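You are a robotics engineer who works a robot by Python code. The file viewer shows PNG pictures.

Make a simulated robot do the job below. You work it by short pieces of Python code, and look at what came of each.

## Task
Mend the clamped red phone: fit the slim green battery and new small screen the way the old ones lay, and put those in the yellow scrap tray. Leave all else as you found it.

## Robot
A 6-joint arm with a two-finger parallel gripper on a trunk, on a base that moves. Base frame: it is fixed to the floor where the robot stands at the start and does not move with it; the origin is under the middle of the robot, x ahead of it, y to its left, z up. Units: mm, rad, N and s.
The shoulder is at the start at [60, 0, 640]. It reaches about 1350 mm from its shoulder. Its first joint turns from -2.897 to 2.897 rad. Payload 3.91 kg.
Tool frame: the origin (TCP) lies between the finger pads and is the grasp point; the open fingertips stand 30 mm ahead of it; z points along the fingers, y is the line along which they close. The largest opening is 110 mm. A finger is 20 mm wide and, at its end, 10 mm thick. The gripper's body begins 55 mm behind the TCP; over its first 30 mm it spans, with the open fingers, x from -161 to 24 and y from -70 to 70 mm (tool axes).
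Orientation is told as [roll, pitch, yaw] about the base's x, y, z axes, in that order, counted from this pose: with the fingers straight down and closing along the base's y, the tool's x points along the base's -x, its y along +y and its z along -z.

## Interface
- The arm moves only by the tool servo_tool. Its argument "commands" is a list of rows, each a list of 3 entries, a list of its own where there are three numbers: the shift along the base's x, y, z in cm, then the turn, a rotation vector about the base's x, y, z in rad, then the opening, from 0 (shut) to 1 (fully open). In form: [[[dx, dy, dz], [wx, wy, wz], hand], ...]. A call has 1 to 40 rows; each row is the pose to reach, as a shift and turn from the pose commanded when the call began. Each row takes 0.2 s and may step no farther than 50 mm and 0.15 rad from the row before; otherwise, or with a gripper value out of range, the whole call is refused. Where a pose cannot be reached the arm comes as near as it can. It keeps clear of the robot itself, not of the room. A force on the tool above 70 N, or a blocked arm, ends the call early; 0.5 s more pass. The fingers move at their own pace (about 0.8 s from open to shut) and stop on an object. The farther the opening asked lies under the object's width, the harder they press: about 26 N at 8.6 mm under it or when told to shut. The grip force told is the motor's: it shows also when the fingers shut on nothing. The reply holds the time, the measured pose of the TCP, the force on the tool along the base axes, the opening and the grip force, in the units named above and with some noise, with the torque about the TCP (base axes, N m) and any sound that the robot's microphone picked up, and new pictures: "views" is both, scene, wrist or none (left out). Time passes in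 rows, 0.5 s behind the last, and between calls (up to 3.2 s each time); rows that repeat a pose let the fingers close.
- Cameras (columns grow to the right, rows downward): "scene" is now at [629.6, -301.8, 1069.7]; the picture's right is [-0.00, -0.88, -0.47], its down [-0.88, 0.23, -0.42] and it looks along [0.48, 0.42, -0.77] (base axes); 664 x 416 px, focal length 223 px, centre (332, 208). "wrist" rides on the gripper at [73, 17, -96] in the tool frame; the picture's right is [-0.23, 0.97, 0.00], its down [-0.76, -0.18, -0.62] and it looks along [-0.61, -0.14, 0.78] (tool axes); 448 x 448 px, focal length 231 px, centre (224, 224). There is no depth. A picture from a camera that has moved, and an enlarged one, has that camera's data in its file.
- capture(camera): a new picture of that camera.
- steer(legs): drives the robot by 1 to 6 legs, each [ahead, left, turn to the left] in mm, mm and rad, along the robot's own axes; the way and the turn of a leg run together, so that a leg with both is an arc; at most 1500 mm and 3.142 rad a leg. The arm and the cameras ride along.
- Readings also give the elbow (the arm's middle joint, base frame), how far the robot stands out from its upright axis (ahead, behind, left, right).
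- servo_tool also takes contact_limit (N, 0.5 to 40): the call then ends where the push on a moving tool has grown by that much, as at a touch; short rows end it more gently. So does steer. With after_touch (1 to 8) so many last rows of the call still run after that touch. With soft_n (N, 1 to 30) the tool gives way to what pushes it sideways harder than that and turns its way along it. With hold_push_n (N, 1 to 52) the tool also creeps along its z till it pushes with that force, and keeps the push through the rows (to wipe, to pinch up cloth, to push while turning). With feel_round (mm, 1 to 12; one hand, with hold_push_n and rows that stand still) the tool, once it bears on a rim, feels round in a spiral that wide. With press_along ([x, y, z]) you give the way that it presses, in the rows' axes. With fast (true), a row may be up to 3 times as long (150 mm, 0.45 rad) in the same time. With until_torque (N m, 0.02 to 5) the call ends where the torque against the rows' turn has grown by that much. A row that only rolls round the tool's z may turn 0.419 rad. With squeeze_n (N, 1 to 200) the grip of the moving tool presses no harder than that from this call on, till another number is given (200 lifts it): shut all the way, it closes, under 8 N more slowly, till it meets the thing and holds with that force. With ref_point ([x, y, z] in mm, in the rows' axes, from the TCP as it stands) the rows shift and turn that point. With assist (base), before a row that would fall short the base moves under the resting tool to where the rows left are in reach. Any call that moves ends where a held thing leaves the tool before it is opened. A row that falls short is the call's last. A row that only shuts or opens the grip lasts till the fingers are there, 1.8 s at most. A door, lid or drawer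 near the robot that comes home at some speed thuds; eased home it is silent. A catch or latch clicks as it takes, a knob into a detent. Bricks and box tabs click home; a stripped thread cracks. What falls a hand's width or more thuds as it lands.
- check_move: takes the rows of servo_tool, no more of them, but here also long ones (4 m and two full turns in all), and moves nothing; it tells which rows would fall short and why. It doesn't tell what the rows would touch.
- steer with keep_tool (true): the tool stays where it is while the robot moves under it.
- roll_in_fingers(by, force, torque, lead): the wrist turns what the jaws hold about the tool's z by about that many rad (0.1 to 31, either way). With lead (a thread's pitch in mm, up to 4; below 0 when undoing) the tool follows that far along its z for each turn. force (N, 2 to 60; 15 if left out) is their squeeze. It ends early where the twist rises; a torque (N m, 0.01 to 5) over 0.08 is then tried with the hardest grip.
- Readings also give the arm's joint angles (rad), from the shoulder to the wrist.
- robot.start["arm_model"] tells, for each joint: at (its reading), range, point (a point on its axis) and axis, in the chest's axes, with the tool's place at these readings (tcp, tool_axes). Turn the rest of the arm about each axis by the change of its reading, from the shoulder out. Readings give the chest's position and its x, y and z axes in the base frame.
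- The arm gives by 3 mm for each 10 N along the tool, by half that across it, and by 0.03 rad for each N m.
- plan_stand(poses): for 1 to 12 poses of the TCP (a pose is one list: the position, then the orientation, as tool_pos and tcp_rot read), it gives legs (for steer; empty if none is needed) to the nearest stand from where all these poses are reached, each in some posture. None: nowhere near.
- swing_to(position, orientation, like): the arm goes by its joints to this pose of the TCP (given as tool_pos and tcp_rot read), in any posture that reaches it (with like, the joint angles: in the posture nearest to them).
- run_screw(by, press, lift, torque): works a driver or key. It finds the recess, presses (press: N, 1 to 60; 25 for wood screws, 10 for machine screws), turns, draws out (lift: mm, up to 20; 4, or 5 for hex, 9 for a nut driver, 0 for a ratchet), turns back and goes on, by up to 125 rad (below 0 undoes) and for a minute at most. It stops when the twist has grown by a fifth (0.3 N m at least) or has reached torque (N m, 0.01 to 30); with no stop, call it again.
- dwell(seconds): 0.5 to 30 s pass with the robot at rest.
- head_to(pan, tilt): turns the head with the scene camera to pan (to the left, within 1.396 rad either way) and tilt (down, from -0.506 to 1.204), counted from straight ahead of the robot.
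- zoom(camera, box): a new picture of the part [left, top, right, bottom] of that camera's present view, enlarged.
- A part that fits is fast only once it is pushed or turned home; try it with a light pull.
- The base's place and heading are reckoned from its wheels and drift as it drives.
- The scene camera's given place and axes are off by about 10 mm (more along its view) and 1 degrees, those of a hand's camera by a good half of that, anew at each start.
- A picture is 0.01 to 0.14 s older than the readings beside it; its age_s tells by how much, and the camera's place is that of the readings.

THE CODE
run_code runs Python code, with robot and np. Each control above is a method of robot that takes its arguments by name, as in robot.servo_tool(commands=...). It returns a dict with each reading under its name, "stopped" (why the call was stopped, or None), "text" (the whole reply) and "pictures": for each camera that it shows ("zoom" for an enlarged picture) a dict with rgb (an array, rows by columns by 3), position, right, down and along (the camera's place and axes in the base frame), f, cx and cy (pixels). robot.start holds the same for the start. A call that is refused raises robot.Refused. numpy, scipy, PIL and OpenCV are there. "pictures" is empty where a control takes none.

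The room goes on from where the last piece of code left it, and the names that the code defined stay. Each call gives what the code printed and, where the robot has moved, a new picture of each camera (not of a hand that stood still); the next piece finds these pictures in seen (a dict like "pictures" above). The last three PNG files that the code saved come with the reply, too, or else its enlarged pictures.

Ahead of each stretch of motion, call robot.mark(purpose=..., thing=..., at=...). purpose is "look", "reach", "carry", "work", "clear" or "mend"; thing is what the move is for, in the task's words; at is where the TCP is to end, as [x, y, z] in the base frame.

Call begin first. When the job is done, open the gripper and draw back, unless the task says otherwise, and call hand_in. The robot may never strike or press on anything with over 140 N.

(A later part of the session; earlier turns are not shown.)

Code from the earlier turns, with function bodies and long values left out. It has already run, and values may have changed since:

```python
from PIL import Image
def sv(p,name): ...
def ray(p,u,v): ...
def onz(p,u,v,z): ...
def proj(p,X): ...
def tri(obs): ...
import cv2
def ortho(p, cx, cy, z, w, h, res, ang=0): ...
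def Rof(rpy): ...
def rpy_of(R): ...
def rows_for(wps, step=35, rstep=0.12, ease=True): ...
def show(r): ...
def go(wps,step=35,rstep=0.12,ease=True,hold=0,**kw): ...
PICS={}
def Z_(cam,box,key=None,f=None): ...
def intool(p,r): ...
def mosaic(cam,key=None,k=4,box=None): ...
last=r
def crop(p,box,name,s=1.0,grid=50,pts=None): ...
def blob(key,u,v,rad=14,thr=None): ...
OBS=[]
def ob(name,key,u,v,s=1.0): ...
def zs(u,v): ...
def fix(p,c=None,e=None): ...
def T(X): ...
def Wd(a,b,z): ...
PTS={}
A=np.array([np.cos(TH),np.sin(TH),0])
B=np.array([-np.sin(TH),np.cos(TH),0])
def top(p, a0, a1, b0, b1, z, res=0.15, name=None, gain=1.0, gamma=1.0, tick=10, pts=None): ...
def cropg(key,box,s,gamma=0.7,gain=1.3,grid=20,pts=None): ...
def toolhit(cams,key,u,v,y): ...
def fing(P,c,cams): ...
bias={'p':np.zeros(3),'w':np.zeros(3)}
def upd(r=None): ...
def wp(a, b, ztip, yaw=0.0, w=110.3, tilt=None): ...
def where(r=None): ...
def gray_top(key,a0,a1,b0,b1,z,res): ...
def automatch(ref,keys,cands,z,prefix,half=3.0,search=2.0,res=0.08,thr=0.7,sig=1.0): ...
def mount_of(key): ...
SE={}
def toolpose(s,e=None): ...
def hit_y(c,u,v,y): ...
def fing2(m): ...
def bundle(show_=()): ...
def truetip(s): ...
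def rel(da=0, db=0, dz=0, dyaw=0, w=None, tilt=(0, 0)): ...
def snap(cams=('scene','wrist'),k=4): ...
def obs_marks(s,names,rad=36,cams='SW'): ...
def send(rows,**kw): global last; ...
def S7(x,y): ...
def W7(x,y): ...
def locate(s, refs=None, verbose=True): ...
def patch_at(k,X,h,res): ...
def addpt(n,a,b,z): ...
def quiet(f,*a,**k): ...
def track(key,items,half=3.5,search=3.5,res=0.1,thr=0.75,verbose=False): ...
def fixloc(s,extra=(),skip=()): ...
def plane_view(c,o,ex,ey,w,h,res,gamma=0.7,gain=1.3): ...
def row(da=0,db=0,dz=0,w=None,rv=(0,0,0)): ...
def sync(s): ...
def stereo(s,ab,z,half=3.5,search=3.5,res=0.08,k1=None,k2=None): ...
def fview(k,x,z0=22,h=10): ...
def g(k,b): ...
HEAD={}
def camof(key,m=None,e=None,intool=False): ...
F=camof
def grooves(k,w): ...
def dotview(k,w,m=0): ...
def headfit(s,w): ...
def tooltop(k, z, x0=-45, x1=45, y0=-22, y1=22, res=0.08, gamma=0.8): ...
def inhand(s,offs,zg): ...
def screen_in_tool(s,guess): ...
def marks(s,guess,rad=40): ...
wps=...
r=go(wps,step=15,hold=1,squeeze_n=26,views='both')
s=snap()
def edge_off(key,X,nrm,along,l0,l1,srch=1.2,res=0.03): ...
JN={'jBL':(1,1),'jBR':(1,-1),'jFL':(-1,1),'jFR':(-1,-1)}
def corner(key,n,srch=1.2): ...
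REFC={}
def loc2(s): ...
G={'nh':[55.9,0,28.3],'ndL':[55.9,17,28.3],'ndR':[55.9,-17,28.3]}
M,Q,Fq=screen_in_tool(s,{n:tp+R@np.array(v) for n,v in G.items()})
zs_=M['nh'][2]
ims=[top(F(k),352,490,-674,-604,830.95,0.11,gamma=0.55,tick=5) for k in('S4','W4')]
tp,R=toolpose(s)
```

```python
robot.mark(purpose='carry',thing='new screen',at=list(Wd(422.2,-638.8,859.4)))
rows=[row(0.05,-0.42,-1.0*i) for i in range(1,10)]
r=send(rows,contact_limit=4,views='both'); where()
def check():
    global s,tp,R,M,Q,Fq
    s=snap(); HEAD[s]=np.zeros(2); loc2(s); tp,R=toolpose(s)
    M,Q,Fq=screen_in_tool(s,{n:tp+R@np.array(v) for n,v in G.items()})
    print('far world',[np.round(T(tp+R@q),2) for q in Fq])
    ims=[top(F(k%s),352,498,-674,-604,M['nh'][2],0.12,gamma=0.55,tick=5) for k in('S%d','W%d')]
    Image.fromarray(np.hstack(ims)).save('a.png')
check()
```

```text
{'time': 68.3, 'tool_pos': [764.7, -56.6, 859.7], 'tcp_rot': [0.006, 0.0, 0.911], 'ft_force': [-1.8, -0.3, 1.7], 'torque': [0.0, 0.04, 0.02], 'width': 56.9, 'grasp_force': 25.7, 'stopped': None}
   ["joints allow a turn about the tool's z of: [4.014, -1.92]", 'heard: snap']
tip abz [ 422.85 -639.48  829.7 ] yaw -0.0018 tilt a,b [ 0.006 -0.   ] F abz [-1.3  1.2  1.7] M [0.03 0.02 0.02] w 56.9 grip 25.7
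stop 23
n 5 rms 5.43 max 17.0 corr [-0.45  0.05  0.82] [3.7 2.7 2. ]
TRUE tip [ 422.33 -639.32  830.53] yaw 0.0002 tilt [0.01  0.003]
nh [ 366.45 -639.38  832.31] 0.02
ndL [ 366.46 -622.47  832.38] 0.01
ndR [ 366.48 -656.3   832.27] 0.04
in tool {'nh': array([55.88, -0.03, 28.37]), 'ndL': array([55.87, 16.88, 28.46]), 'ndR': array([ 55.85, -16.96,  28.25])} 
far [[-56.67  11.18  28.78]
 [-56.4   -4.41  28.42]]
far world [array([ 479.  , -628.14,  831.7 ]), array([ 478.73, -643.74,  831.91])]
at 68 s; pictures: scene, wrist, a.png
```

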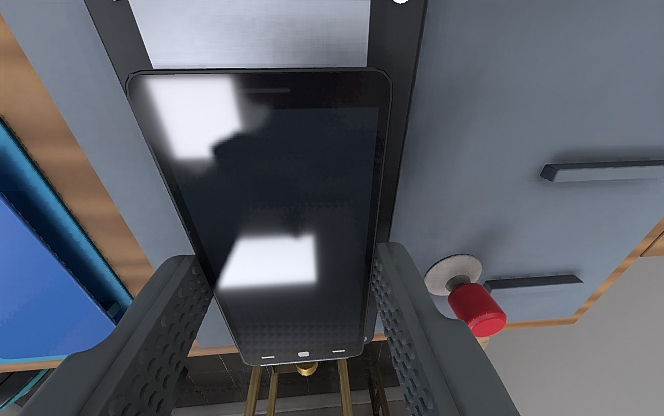

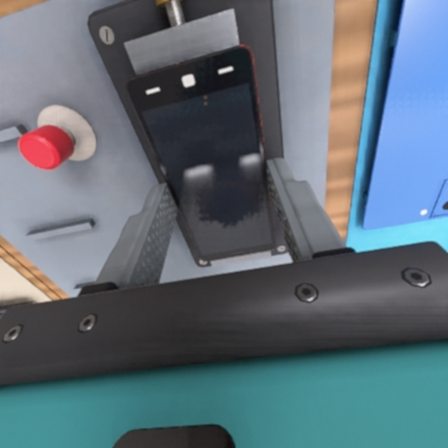

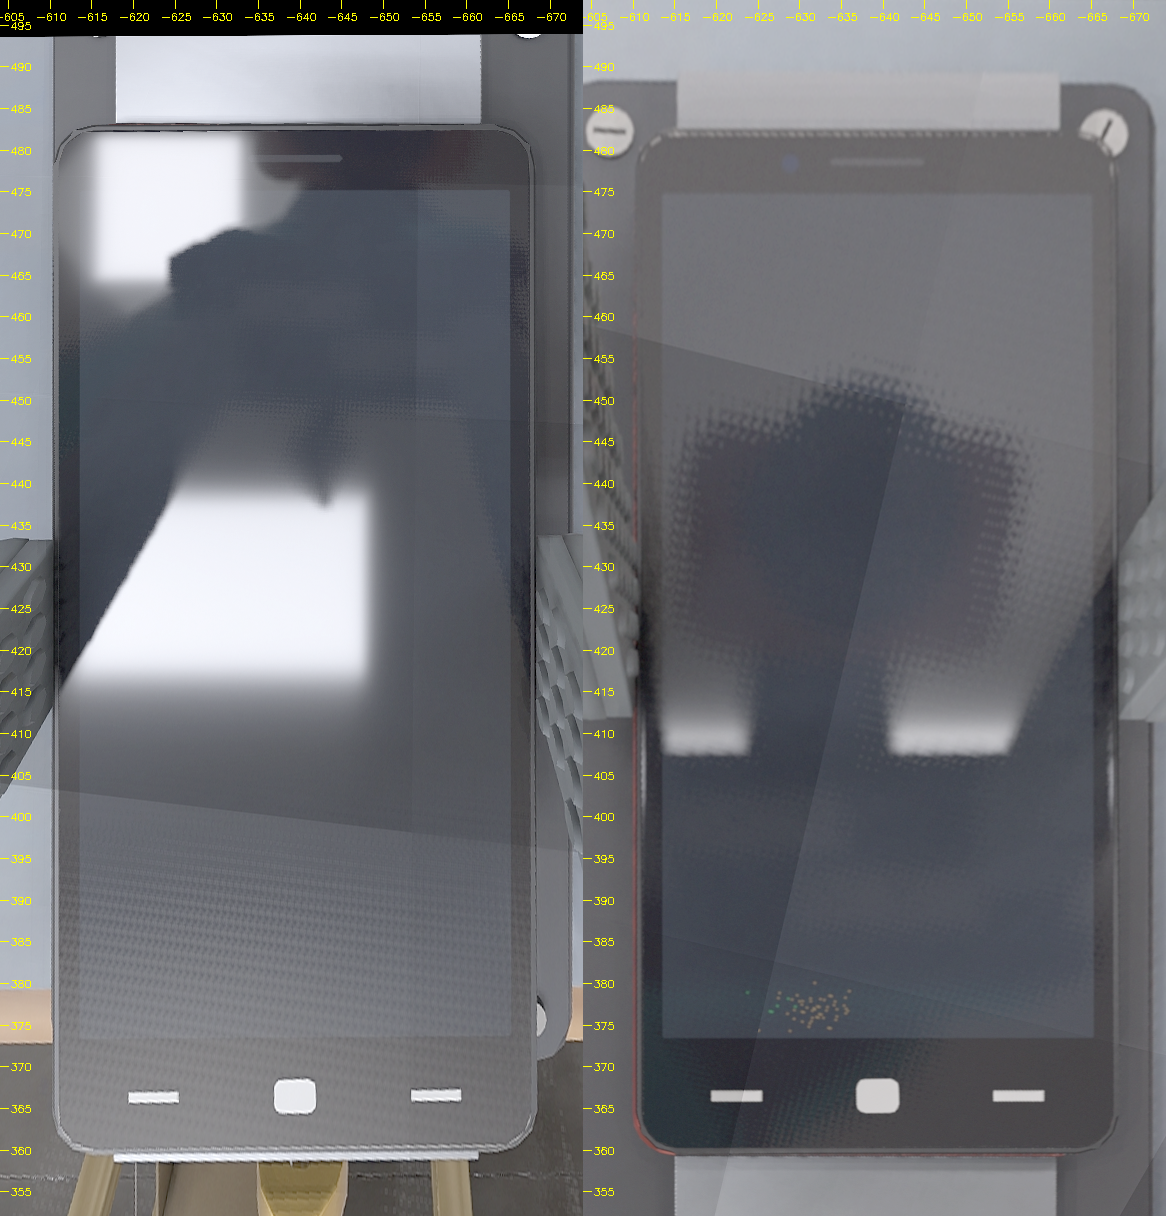

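```python
print(last['text'])
def loc3(s):
    SE[s]=np.zeros(6)
    for it in range(3):
        OBS[:]=[o for o in OBS if PICS[o[1]]['stop']!=s]
        k='W%d'%s
        for n in('jFL','jFR'):
            da,db=np.array(corner(k,n,2.2 if it==0 else 0.9))-REFC['W',n]; ob(n,k,*proj(F(k),PTS[n]+da*A+db*B),1.0)
        o=track(k,[('sFR','W7'),('sBL','W7'),('sBR','W7')],search=2.5,half=3.2)
        r=locate(s) if it==2 else quiet(locate,s)
    print(o)
loc3(s); tp,R=toolpose(s)
for n,q in Q.items(): print(n,np.round(T(tp+R@q),2))
print('far world',[np.round(T(tp+R@q),2) for q in Fq])
print('check stop 4:'); se4=SE[4].copy(); truetip(4); keep=list(OBS); loc3(4); SE[4]=se4; OBS[:]=keep
Image.fromarray(np.hstack([cropg('W%d'%s,[480,100,1080,560],1.2,gamma=0.6,gain=1.2,grid=0),cropg('W5',[480,100,1080,560],1.2,gamma=0.6,gain=1.2,grid=0)])).save('a.png')
```

```text
time: 68.3
tool_pos: [764.7, -56.6, 859.7]
tcp_rot: [0.006, 0.0, 0.911]
ft_force: [-1.8, -0.3, 1.7]
torque: [0.0, 0.04, 0.02]
width: 56.9
grasp_force: 25.7
joint angles: [0.082, 0.216, 0.0, 1.696, 0.003, 1.229, -0.997]
elbow: [234.0, -12.3, 1209.9]
joints allow a turn about the tool's z of: [4.014, -1.92]
robot x, y, heading: [3.1, 2.3, -0.003]
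stands out: [860.0, 305.0, 305.0, 305.0]
chest position: [63.3, -0.5, 638.5]
chest axes: [[1.0, 0.0, -0.0038], [0.0, 1.0, 0.0003], [0.0038, -0.0003, 1.0]]
head pan, tilt: [-0.068, 0.539]
heard: snap
n 4 rms 0.12 max 0.2 corr [-0.59  0.08  0.43] [-0.1  0.8  2.4]
TRUE tip [ 422.23 -639.4   830.13] yaw 0.0006 tilt [0.006 0.001]
[('sFR', -0.0, 0.01, 0.95), ('sBL', 0.03, -0.05, 0.94)]
nh [ 366.35 -639.48  831.8 ]
ndL [ 366.36 -622.57  831.81]
ndR [ 366.39 -656.4   831.83]
far world [array([ 478.9 , -628.2 ,  831.37]), array([ 478.64, -643.79,  831.63])]
check stop 4:
TRUE tip [ 420.51 -639.81  829.61] yaw 0.0033 tilt [-0.     0.002]
n 5 rms 0.16 max 0.3 corr [0.9  0.53 0.16] [ 0.9 -0.3  1.5]
TRUE tip [ 420.55 -639.77  829.56] yaw 0.0027 tilt [0.001 0.002]
[('sFR', 0.0, 0.0, 0.94), ('sBL', -0.09, -0.01, 0.95), ('sBR', 0.07, -0.09, 0.8)]
at 68 s; pictures: a.png
```

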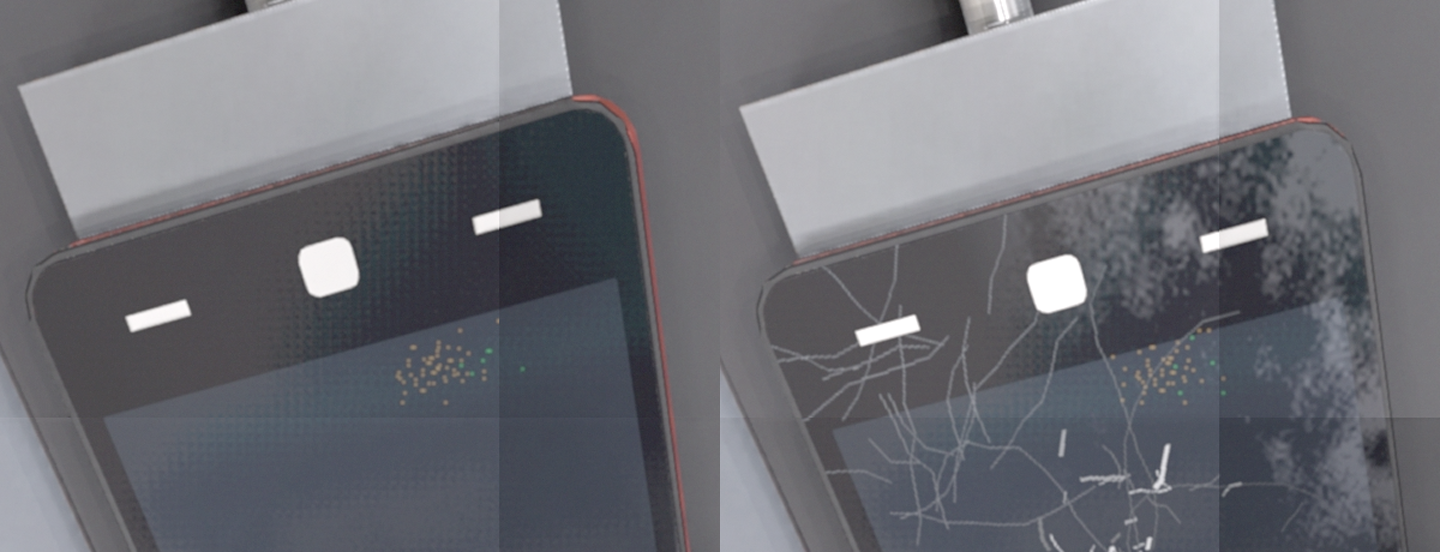

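```python
robot.mark(purpose='work',thing='new screen',at=list(Wd(422.2,-638.8,859.3)))
rows=[row(0,0.7,0),row(0,0.7,-0.8),row(0,0.7,-1.8),row(0,0.7,-2.8),row(0,0.7,-3.8),row(0,0.7,-4.6),row(0,0.7,-4.6),row(0,0.7,-4.6)]
r=send(rows,contact_limit=20,views='both'); where()
def check():
    global s,tp,R,M,Q,Fq
    s=snap(); HEAD[s]=np.zeros(2); loc3(s); tp,R=toolpose(s)
    M,Q,Fq=screen_in_tool(s,{n:tp+R@np.array(v) for n,v in G.items()})
    print('far world',[np.round(T(tp+R@q),2) for q in Fq])
    Image.fromarray(np.hstack([cropg('W%d'%s,[480,100,1080,560],1.2,gamma=0.6,gain=1.2,grid=0),cropg('W5',[480,100,1080,560],1.2,gamma=0.6,gain=1.2,grid=0)])).save('a.png')
check()
```

```text
{'time': 70.1, 'tool_pos': [764.6, -57.5, 858.7], 'tcp_rot': [0.004, 0.002, 0.911], 'ft_force': [-1.8, -0.9, 12.2], 'torque': [-0.02, 0.05, 0.02], 'width': 56.9, 'grasp_force': 25.8, 'stopped': None}
   ['mean force: [-1.9, -1.34, 12.29]', "joints allow a turn about the tool's z of: [4.014, -1.92]"]
tip abz [ 422.02 -640.01  828.7 ] yaw -0.0018 tilt a,b [0.004 0.002] F abz [-1.8  0.9 12.2] M [0.03 0.05 0.02] w 56.9 grip 25.8
stop 24
n 5 rms 0.11 max 0.3 corr [0.28 1.17 0.33] [0.6 0.2 2.7]
TRUE tip [ 422.3  -638.82  829.03] yaw 0.0009 tilt [0.005 0.002]
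[('sFR', -0.01, 0.01, 0.97), ('sBL', -0.02, -0.03, 0.95), ('sBR', 0.02, -0.07, 0.8)]
nh [ 366.38 -638.91  830.9 ] 0.02
ndL [ 366.39 -622.02  830.95] 0.01
ndR [ 366.43 -655.82  830.88] 0.02
in tool {'nh': array([55.92, -0.03, 28.25]), 'ndL': array([55.9 , 16.86, 28.28]), 'ndR': array([ 55.89, -16.95,  28.19])} 
far [[-56.67  10.93  28.11]
 [-56.38  -4.53  27.89]]
far world [array([ 478.96, -627.85,  830.85]), array([ 478.69, -643.31,  830.99])]
at 70 s; pictures: scene, wrist, a.png
```

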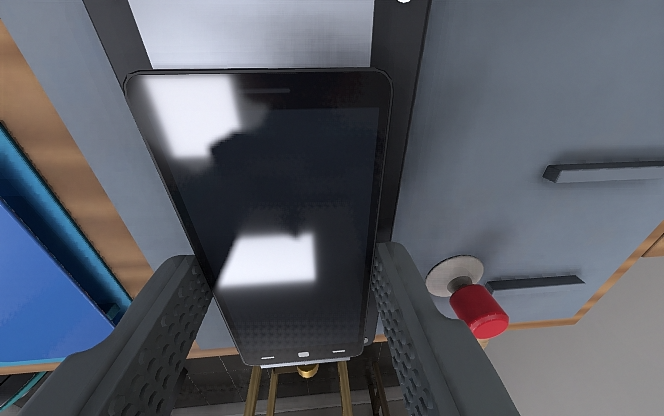

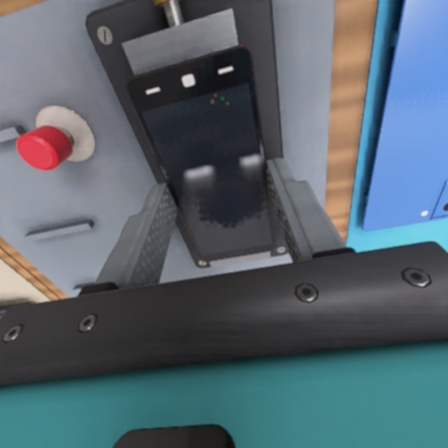

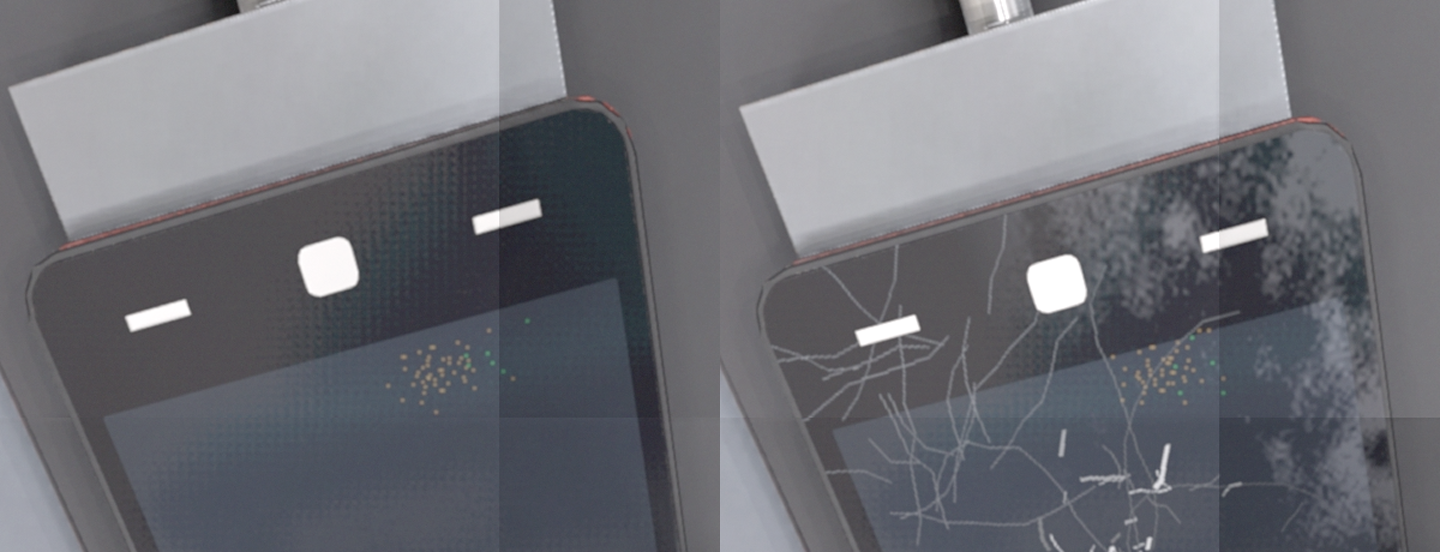

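```python
robot.mark(purpose='work',thing='new screen',at=list(Wd(422.2,-638.8,859.6)))
rows=[row(0,0,1.5),row(0,0,3.0),row(0,0,4.0),row(0,0,4.6),row(0,0,4.6),row(0,0,4.6)]
r=send(rows,views='both'); where()
check()
```

```text
{'time': 71.4, 'tool_pos': [764.5, -57.5, 858.7], 'tcp_rot': [0.001, 0.0, 0.913], 'ft_force': [2.2, -2.4, 3.2], 'torque': [-0.03, -0.03, 0.01], 'width': 56.9, 'grasp_force': 25.9, 'stopped': None}
   ['mean force: [1.84, -3.17, 3.19]', "joints allow a turn about the tool's z of: [4.014, -1.92]"]
tip abz [ 422.02 -640.02  828.7 ] yaw 0.0002 tilt a,b [0.001 0.   ] F abz [-0.6 -3.2  3.2] M [-0.04  0.01  0.01] w 56.9 grip 25.9
stop 25
n 5 rms 0.19 max 0.4 corr [0.28 1.21 0.28] [1.1 0.8 0.9]
TRUE tip [ 422.28 -638.78  828.98] yaw 0.0011 tilt [0.002 0.001]
[('sFR', -0.0, 0.0, 0.96), ('sBL', -0.08, -0.03, 0.94), ('sBR', 0.12, -0.08, 0.81)]
nh [ 366.36 -638.89  830.79] 0.02
ndL [ 366.36 -622.01  830.81] 0.03
ndR [ 366.41 -655.83  830.81] 0.04
in tool {'nh': array([55.92, -0.05, 28.23]), 'ndL': array([55.9 , 16.83, 28.25]), 'ndR': array([ 55.88, -16.99,  28.18])} 
far [[-56.66  10.78  28.04]
 [-56.39  -4.55  27.92]]
far world [array([ 478.92, -627.94,  830.91]), array([ 478.68, -643.27,  831.  ])]
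at 71 s; pictures: scene, wrist, a.png
```

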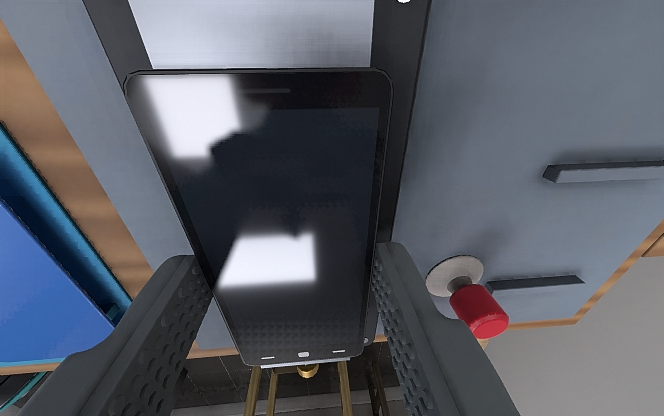

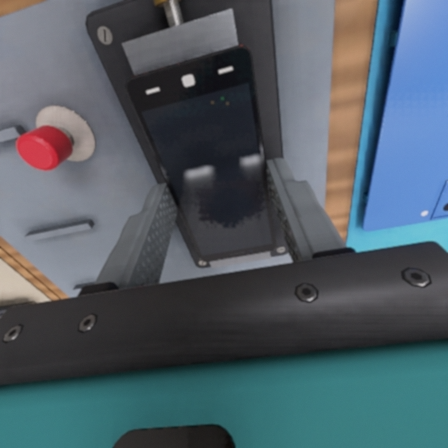

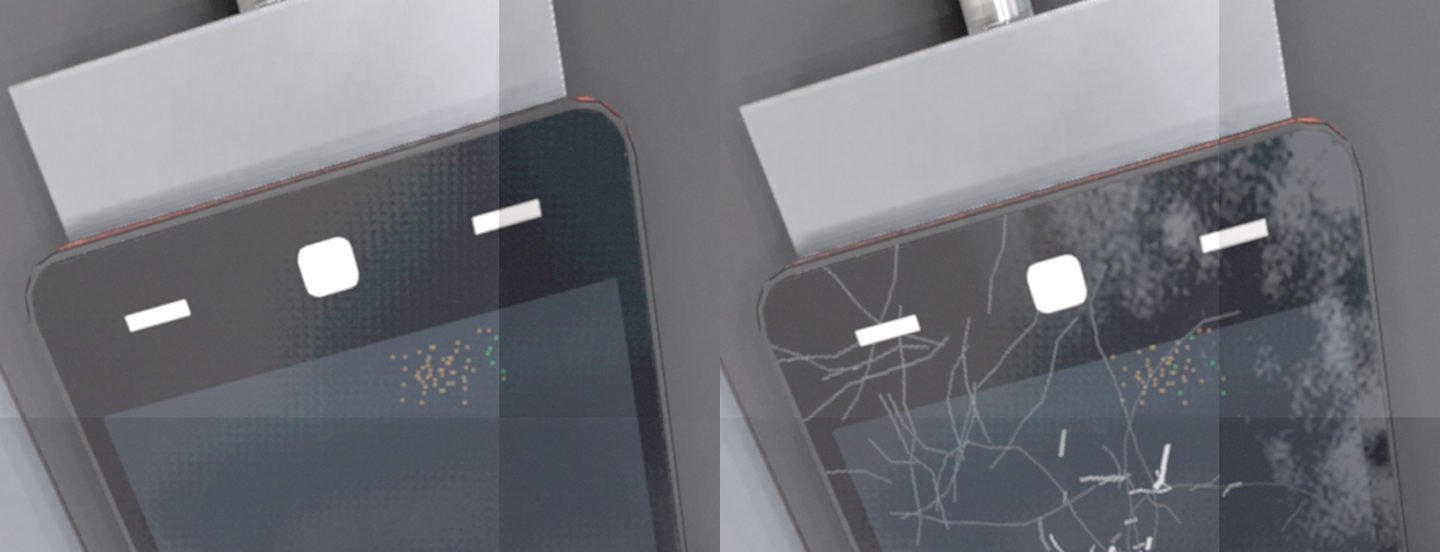

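```python
rows=[row(0,0,0.9),row(0,0,1.7),row(0,0,2.3),row(0,0,2.6),row(0,0,2.6),row(0,0,2.6)]
r=send(rows,views='both'); where()
check()
```

```text
{'time': 72.7, 'tool_pos': [764.6, -57.5, 858.7], 'tcp_rot': [0.003, 0.0, 0.913], 'ft_force': [2.1, 1.3, -4.7], 'torque': [-0.03, -0.08, -0.01], 'width': 56.9, 'grasp_force': 25.7, 'stopped': None}
   ['mean force: [2.06, 1.66, -4.46]', "joints allow a turn about the tool's z of: [4.014, -1.92]"]
tip abz [ 422.08 -640.04  828.7 ] yaw 0.0002 tilt a,b [0.003 0.   ] F abz [ 2.3 -0.9 -4.7] M [-0.08 -0.03 -0.01] w 56.9 grip 25.7
stop 26
n 5 rms 0.16 max 0.3 corr [0.22 1.21 0.3 ] [1.  0.5 0.9]
TRUE tip [ 422.28 -638.8   829.  ] yaw 0.0011 tilt [0.004 0.001]
[('sFR', -0.0, 0.0, 0.97), ('sBL', -0.07, -0.01, 0.95), ('sBR', 0.09, -0.08, 0.8)]
nh [ 366.36 -638.91  830.8 ] 0.02
ndL [ 366.36 -622.04  830.83] 0.02
ndR [ 366.41 -655.84  830.79] 0.03
in tool {'nh': array([55.92, -0.04, 28.23]), 'ndL': array([55.9 , 16.83, 28.26]), 'ndR': array([ 55.89, -16.97,  28.16])} 
far [[-56.63  10.68  28.  ]
 [-56.39  -4.55  27.92]]
far world [array([ 478.9 , -628.07,  831.01]), array([ 478.68, -643.3 ,  831.03])]
at 73 s; pictures: scene, wrist, a.png
```

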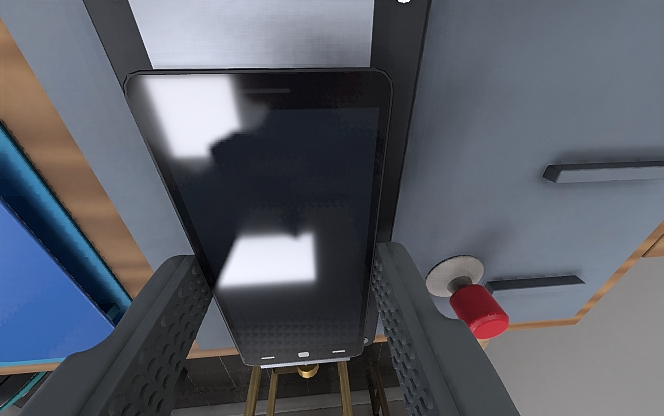

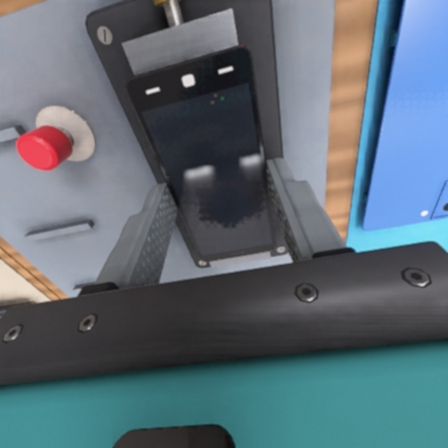

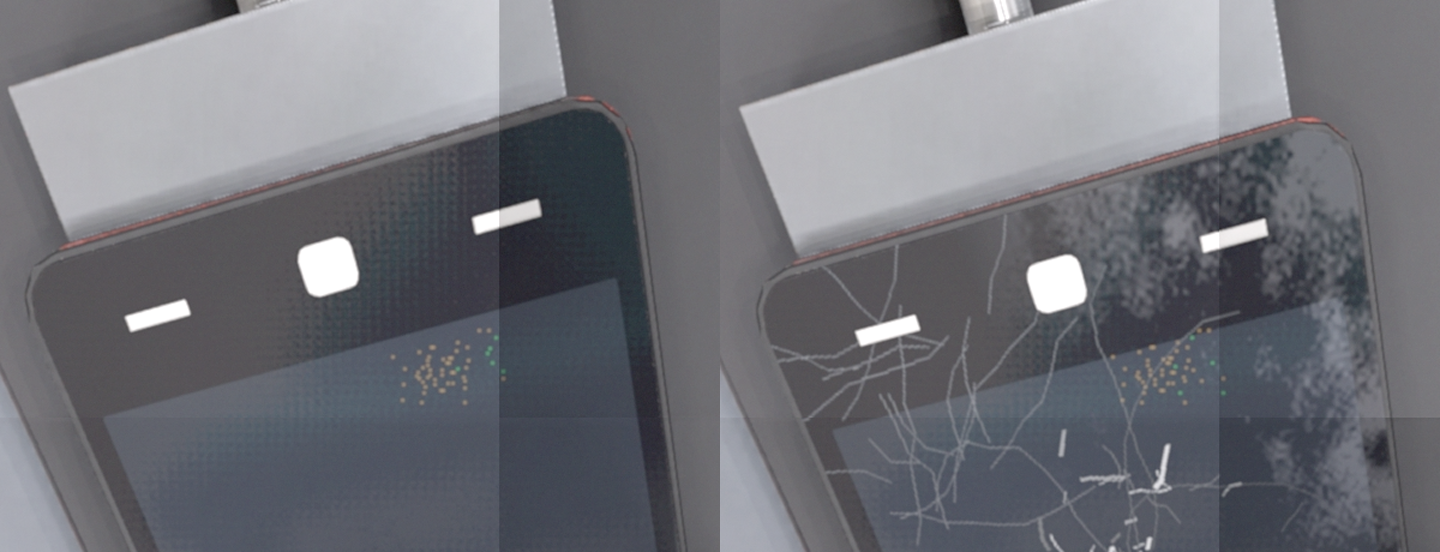

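```python
robot.mark(purpose='clear',thing='new screen',at=list(Wd(480,-690,990)))
rows=[row(0,0,-1.3,0),row(0,0,-1.3,68),row(0,0,-1.3,70),row(0,0,3,80),row(0,0,14,95),row(6,-5,34,110.3),row(17,-15,58,110.3),row(30,-27,82,110.3),row(43,-38,105,110.3),row(53,-47,122,110.3),row(57,-50,129,110.3)]
r=send(rows,views='both'); where()
s=snap(); HEAD[s]=np.zeros(2)
loc3(s)
M=marks(s,{n:PTS[n] for n in('oh','odL','odR')},rad=18)
print('old',[np.round(T(PTS[n]),2) for n in('oh','odL','odR')])
crop(PICS['W%d'%s],[200,0,1600,1150],'a.png',0.9,0)
Image.fromarray(cv2.resize(np.asarray(PICS['S%d'%s]['rgb'])[0:1200,400:2300],None,fx=.7,fy=.7,interpolation=cv2.INTER_AREA)).save('b.png')
print('cup',T(onz(F('S%d'%s),*proj(F('S%d'%s),PTS['cupt']),832)),proj(F('S%d'%s),PTS['cupt']))
```

```text
{'time': 75.5, 'tool_pos': [837.9, -40.7, 989.7], 'tcp_rot': [0.006, 0.002, 0.913], 'ft_force': [0.0, -0.6, 1.4], 'torque': [-0.02, 0.0, -0.02], 'width': 109.3, 'grasp_force': 0.0, 'stopped': None}
   ["joints allow a turn about the tool's z of: [3.84, -1.92]"]
tip abz [ 480.14 -687.68  959.7 ] yaw 0.0002 tilt a,b [0.006 0.002] F abz [-0.5 -0.4  1.4] M [-0.01  0.02 -0.02] w 109.3 grip 0.0
stop 27
code51:9: RuntimeWarning: invalid value encountered in scalar divide
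  return float((t[lo:hi]*w).sum()/w.sum())
Traceback (most recent call last):
  File "code58", line 6, in <module>
    loc3(s)
    ~~~~^^^
  File "code54", line 11, in loc3
    r=locate(s) if it==2 else quiet(locate,s)
                              ~~~~~^^^^^^^^^^
  File "code30", line 45, in quiet
    with contextlib.redirect_stdout(io.StringIO()): return f(*a,**k)
                                                           ~^^^^^^^^
  File "code30", line 8, in locate
    so=least_squares(res,SE.get(s,np.zeros(6)),loss='soft_l1',f_scale=1.5,x_scale=[1,1,1,.005,.005,.005]); SE[s]=so.x
ValueError: Residuals are not finite in the initial point.
at 76 s; pictures: scene, wrist, 825_zoom.png, 826_zoom.png, 827_zoom.png
```

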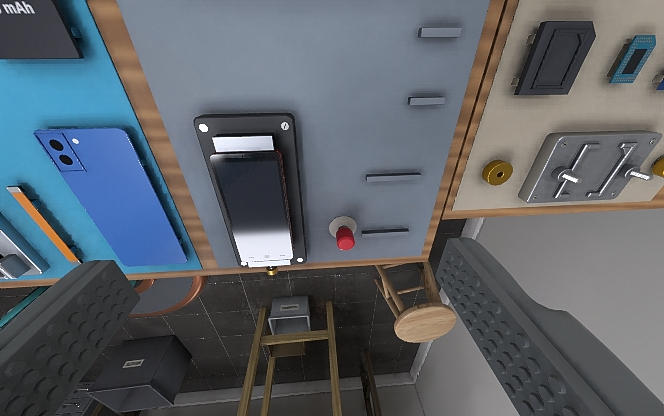

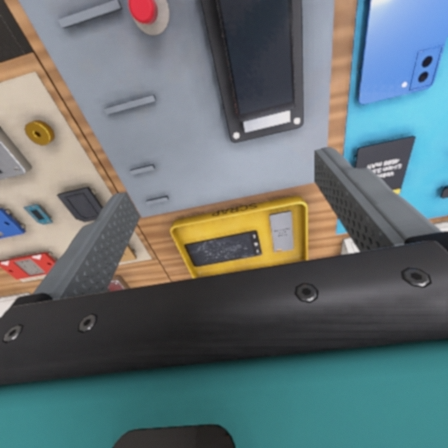

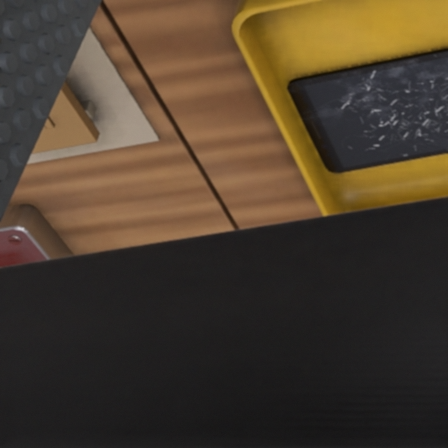

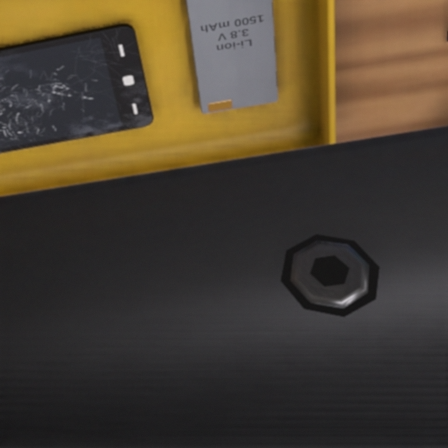

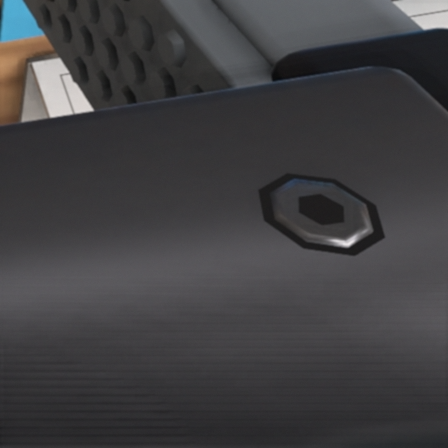

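```python
OBS[:]=[o for o in OBS if PICS[o[1]]['stop']!=s]; SE[s]=np.zeros(6)
Z_('scene',[180,105,370,285],None,'a.png'); Z_('wrist',[160,170,320,330],None,'b.png')
ims=[top(F(k),335,510,-745,-595,830.9,0.22,gamma=0.6,tick=10,pts=[(379.4,-726.3),(366.3,-638.8)]) for k in('S%d'%s,'S2m')]
Image.fromarray(np.hstack(ims)).save('c.png')
```

```text
at 76 s; pictures: a.png, b.png, c.png
```

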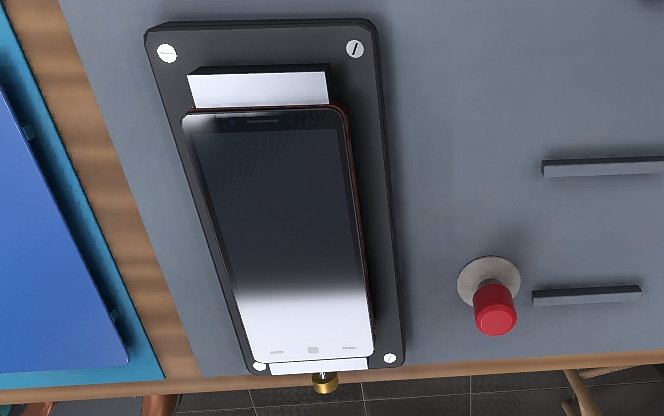

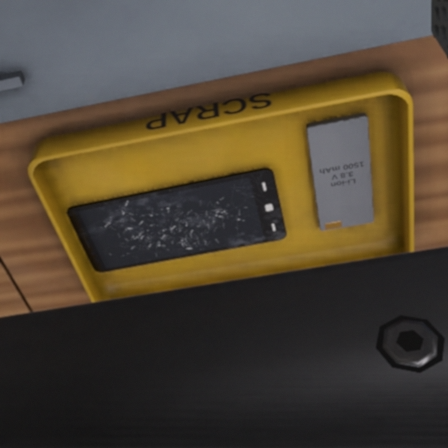

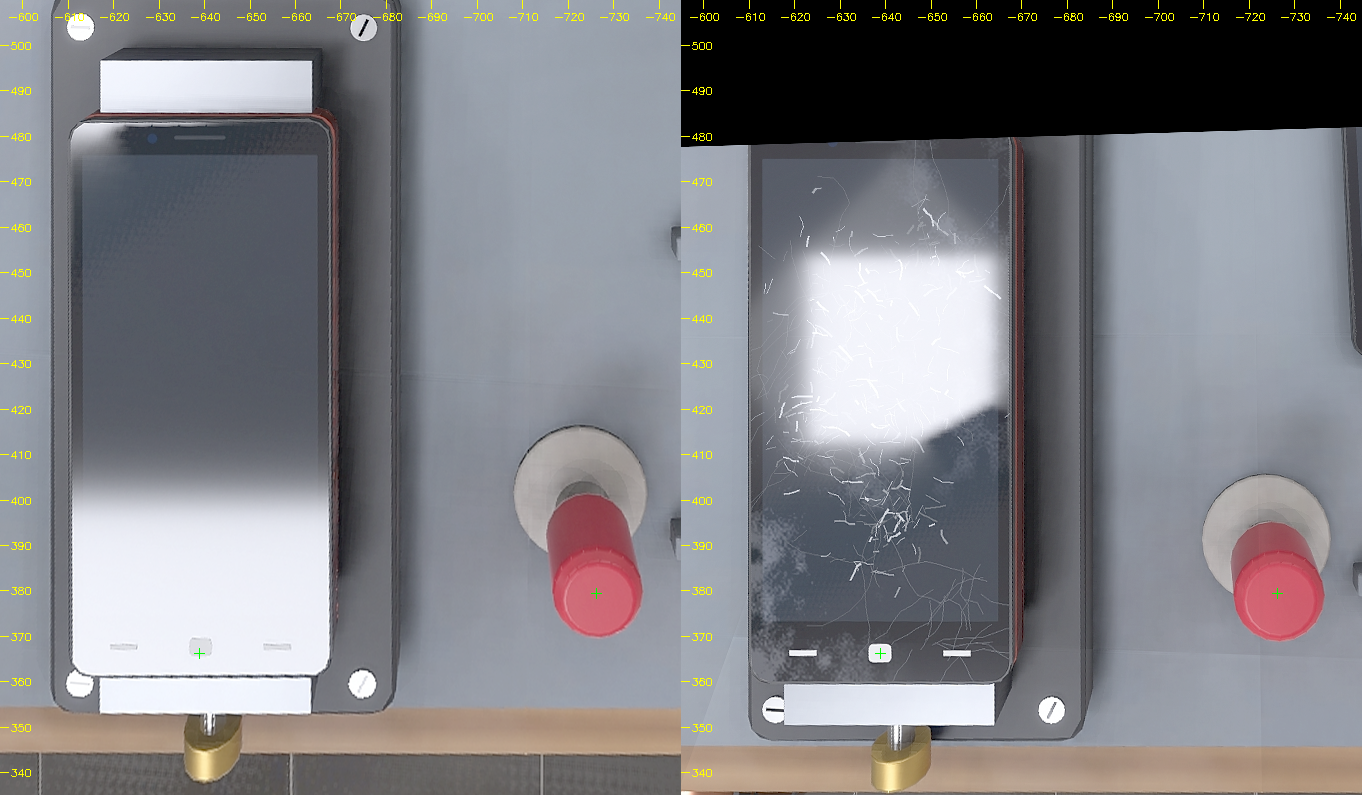

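Request:
hand_in()

```text
Handed in.
```

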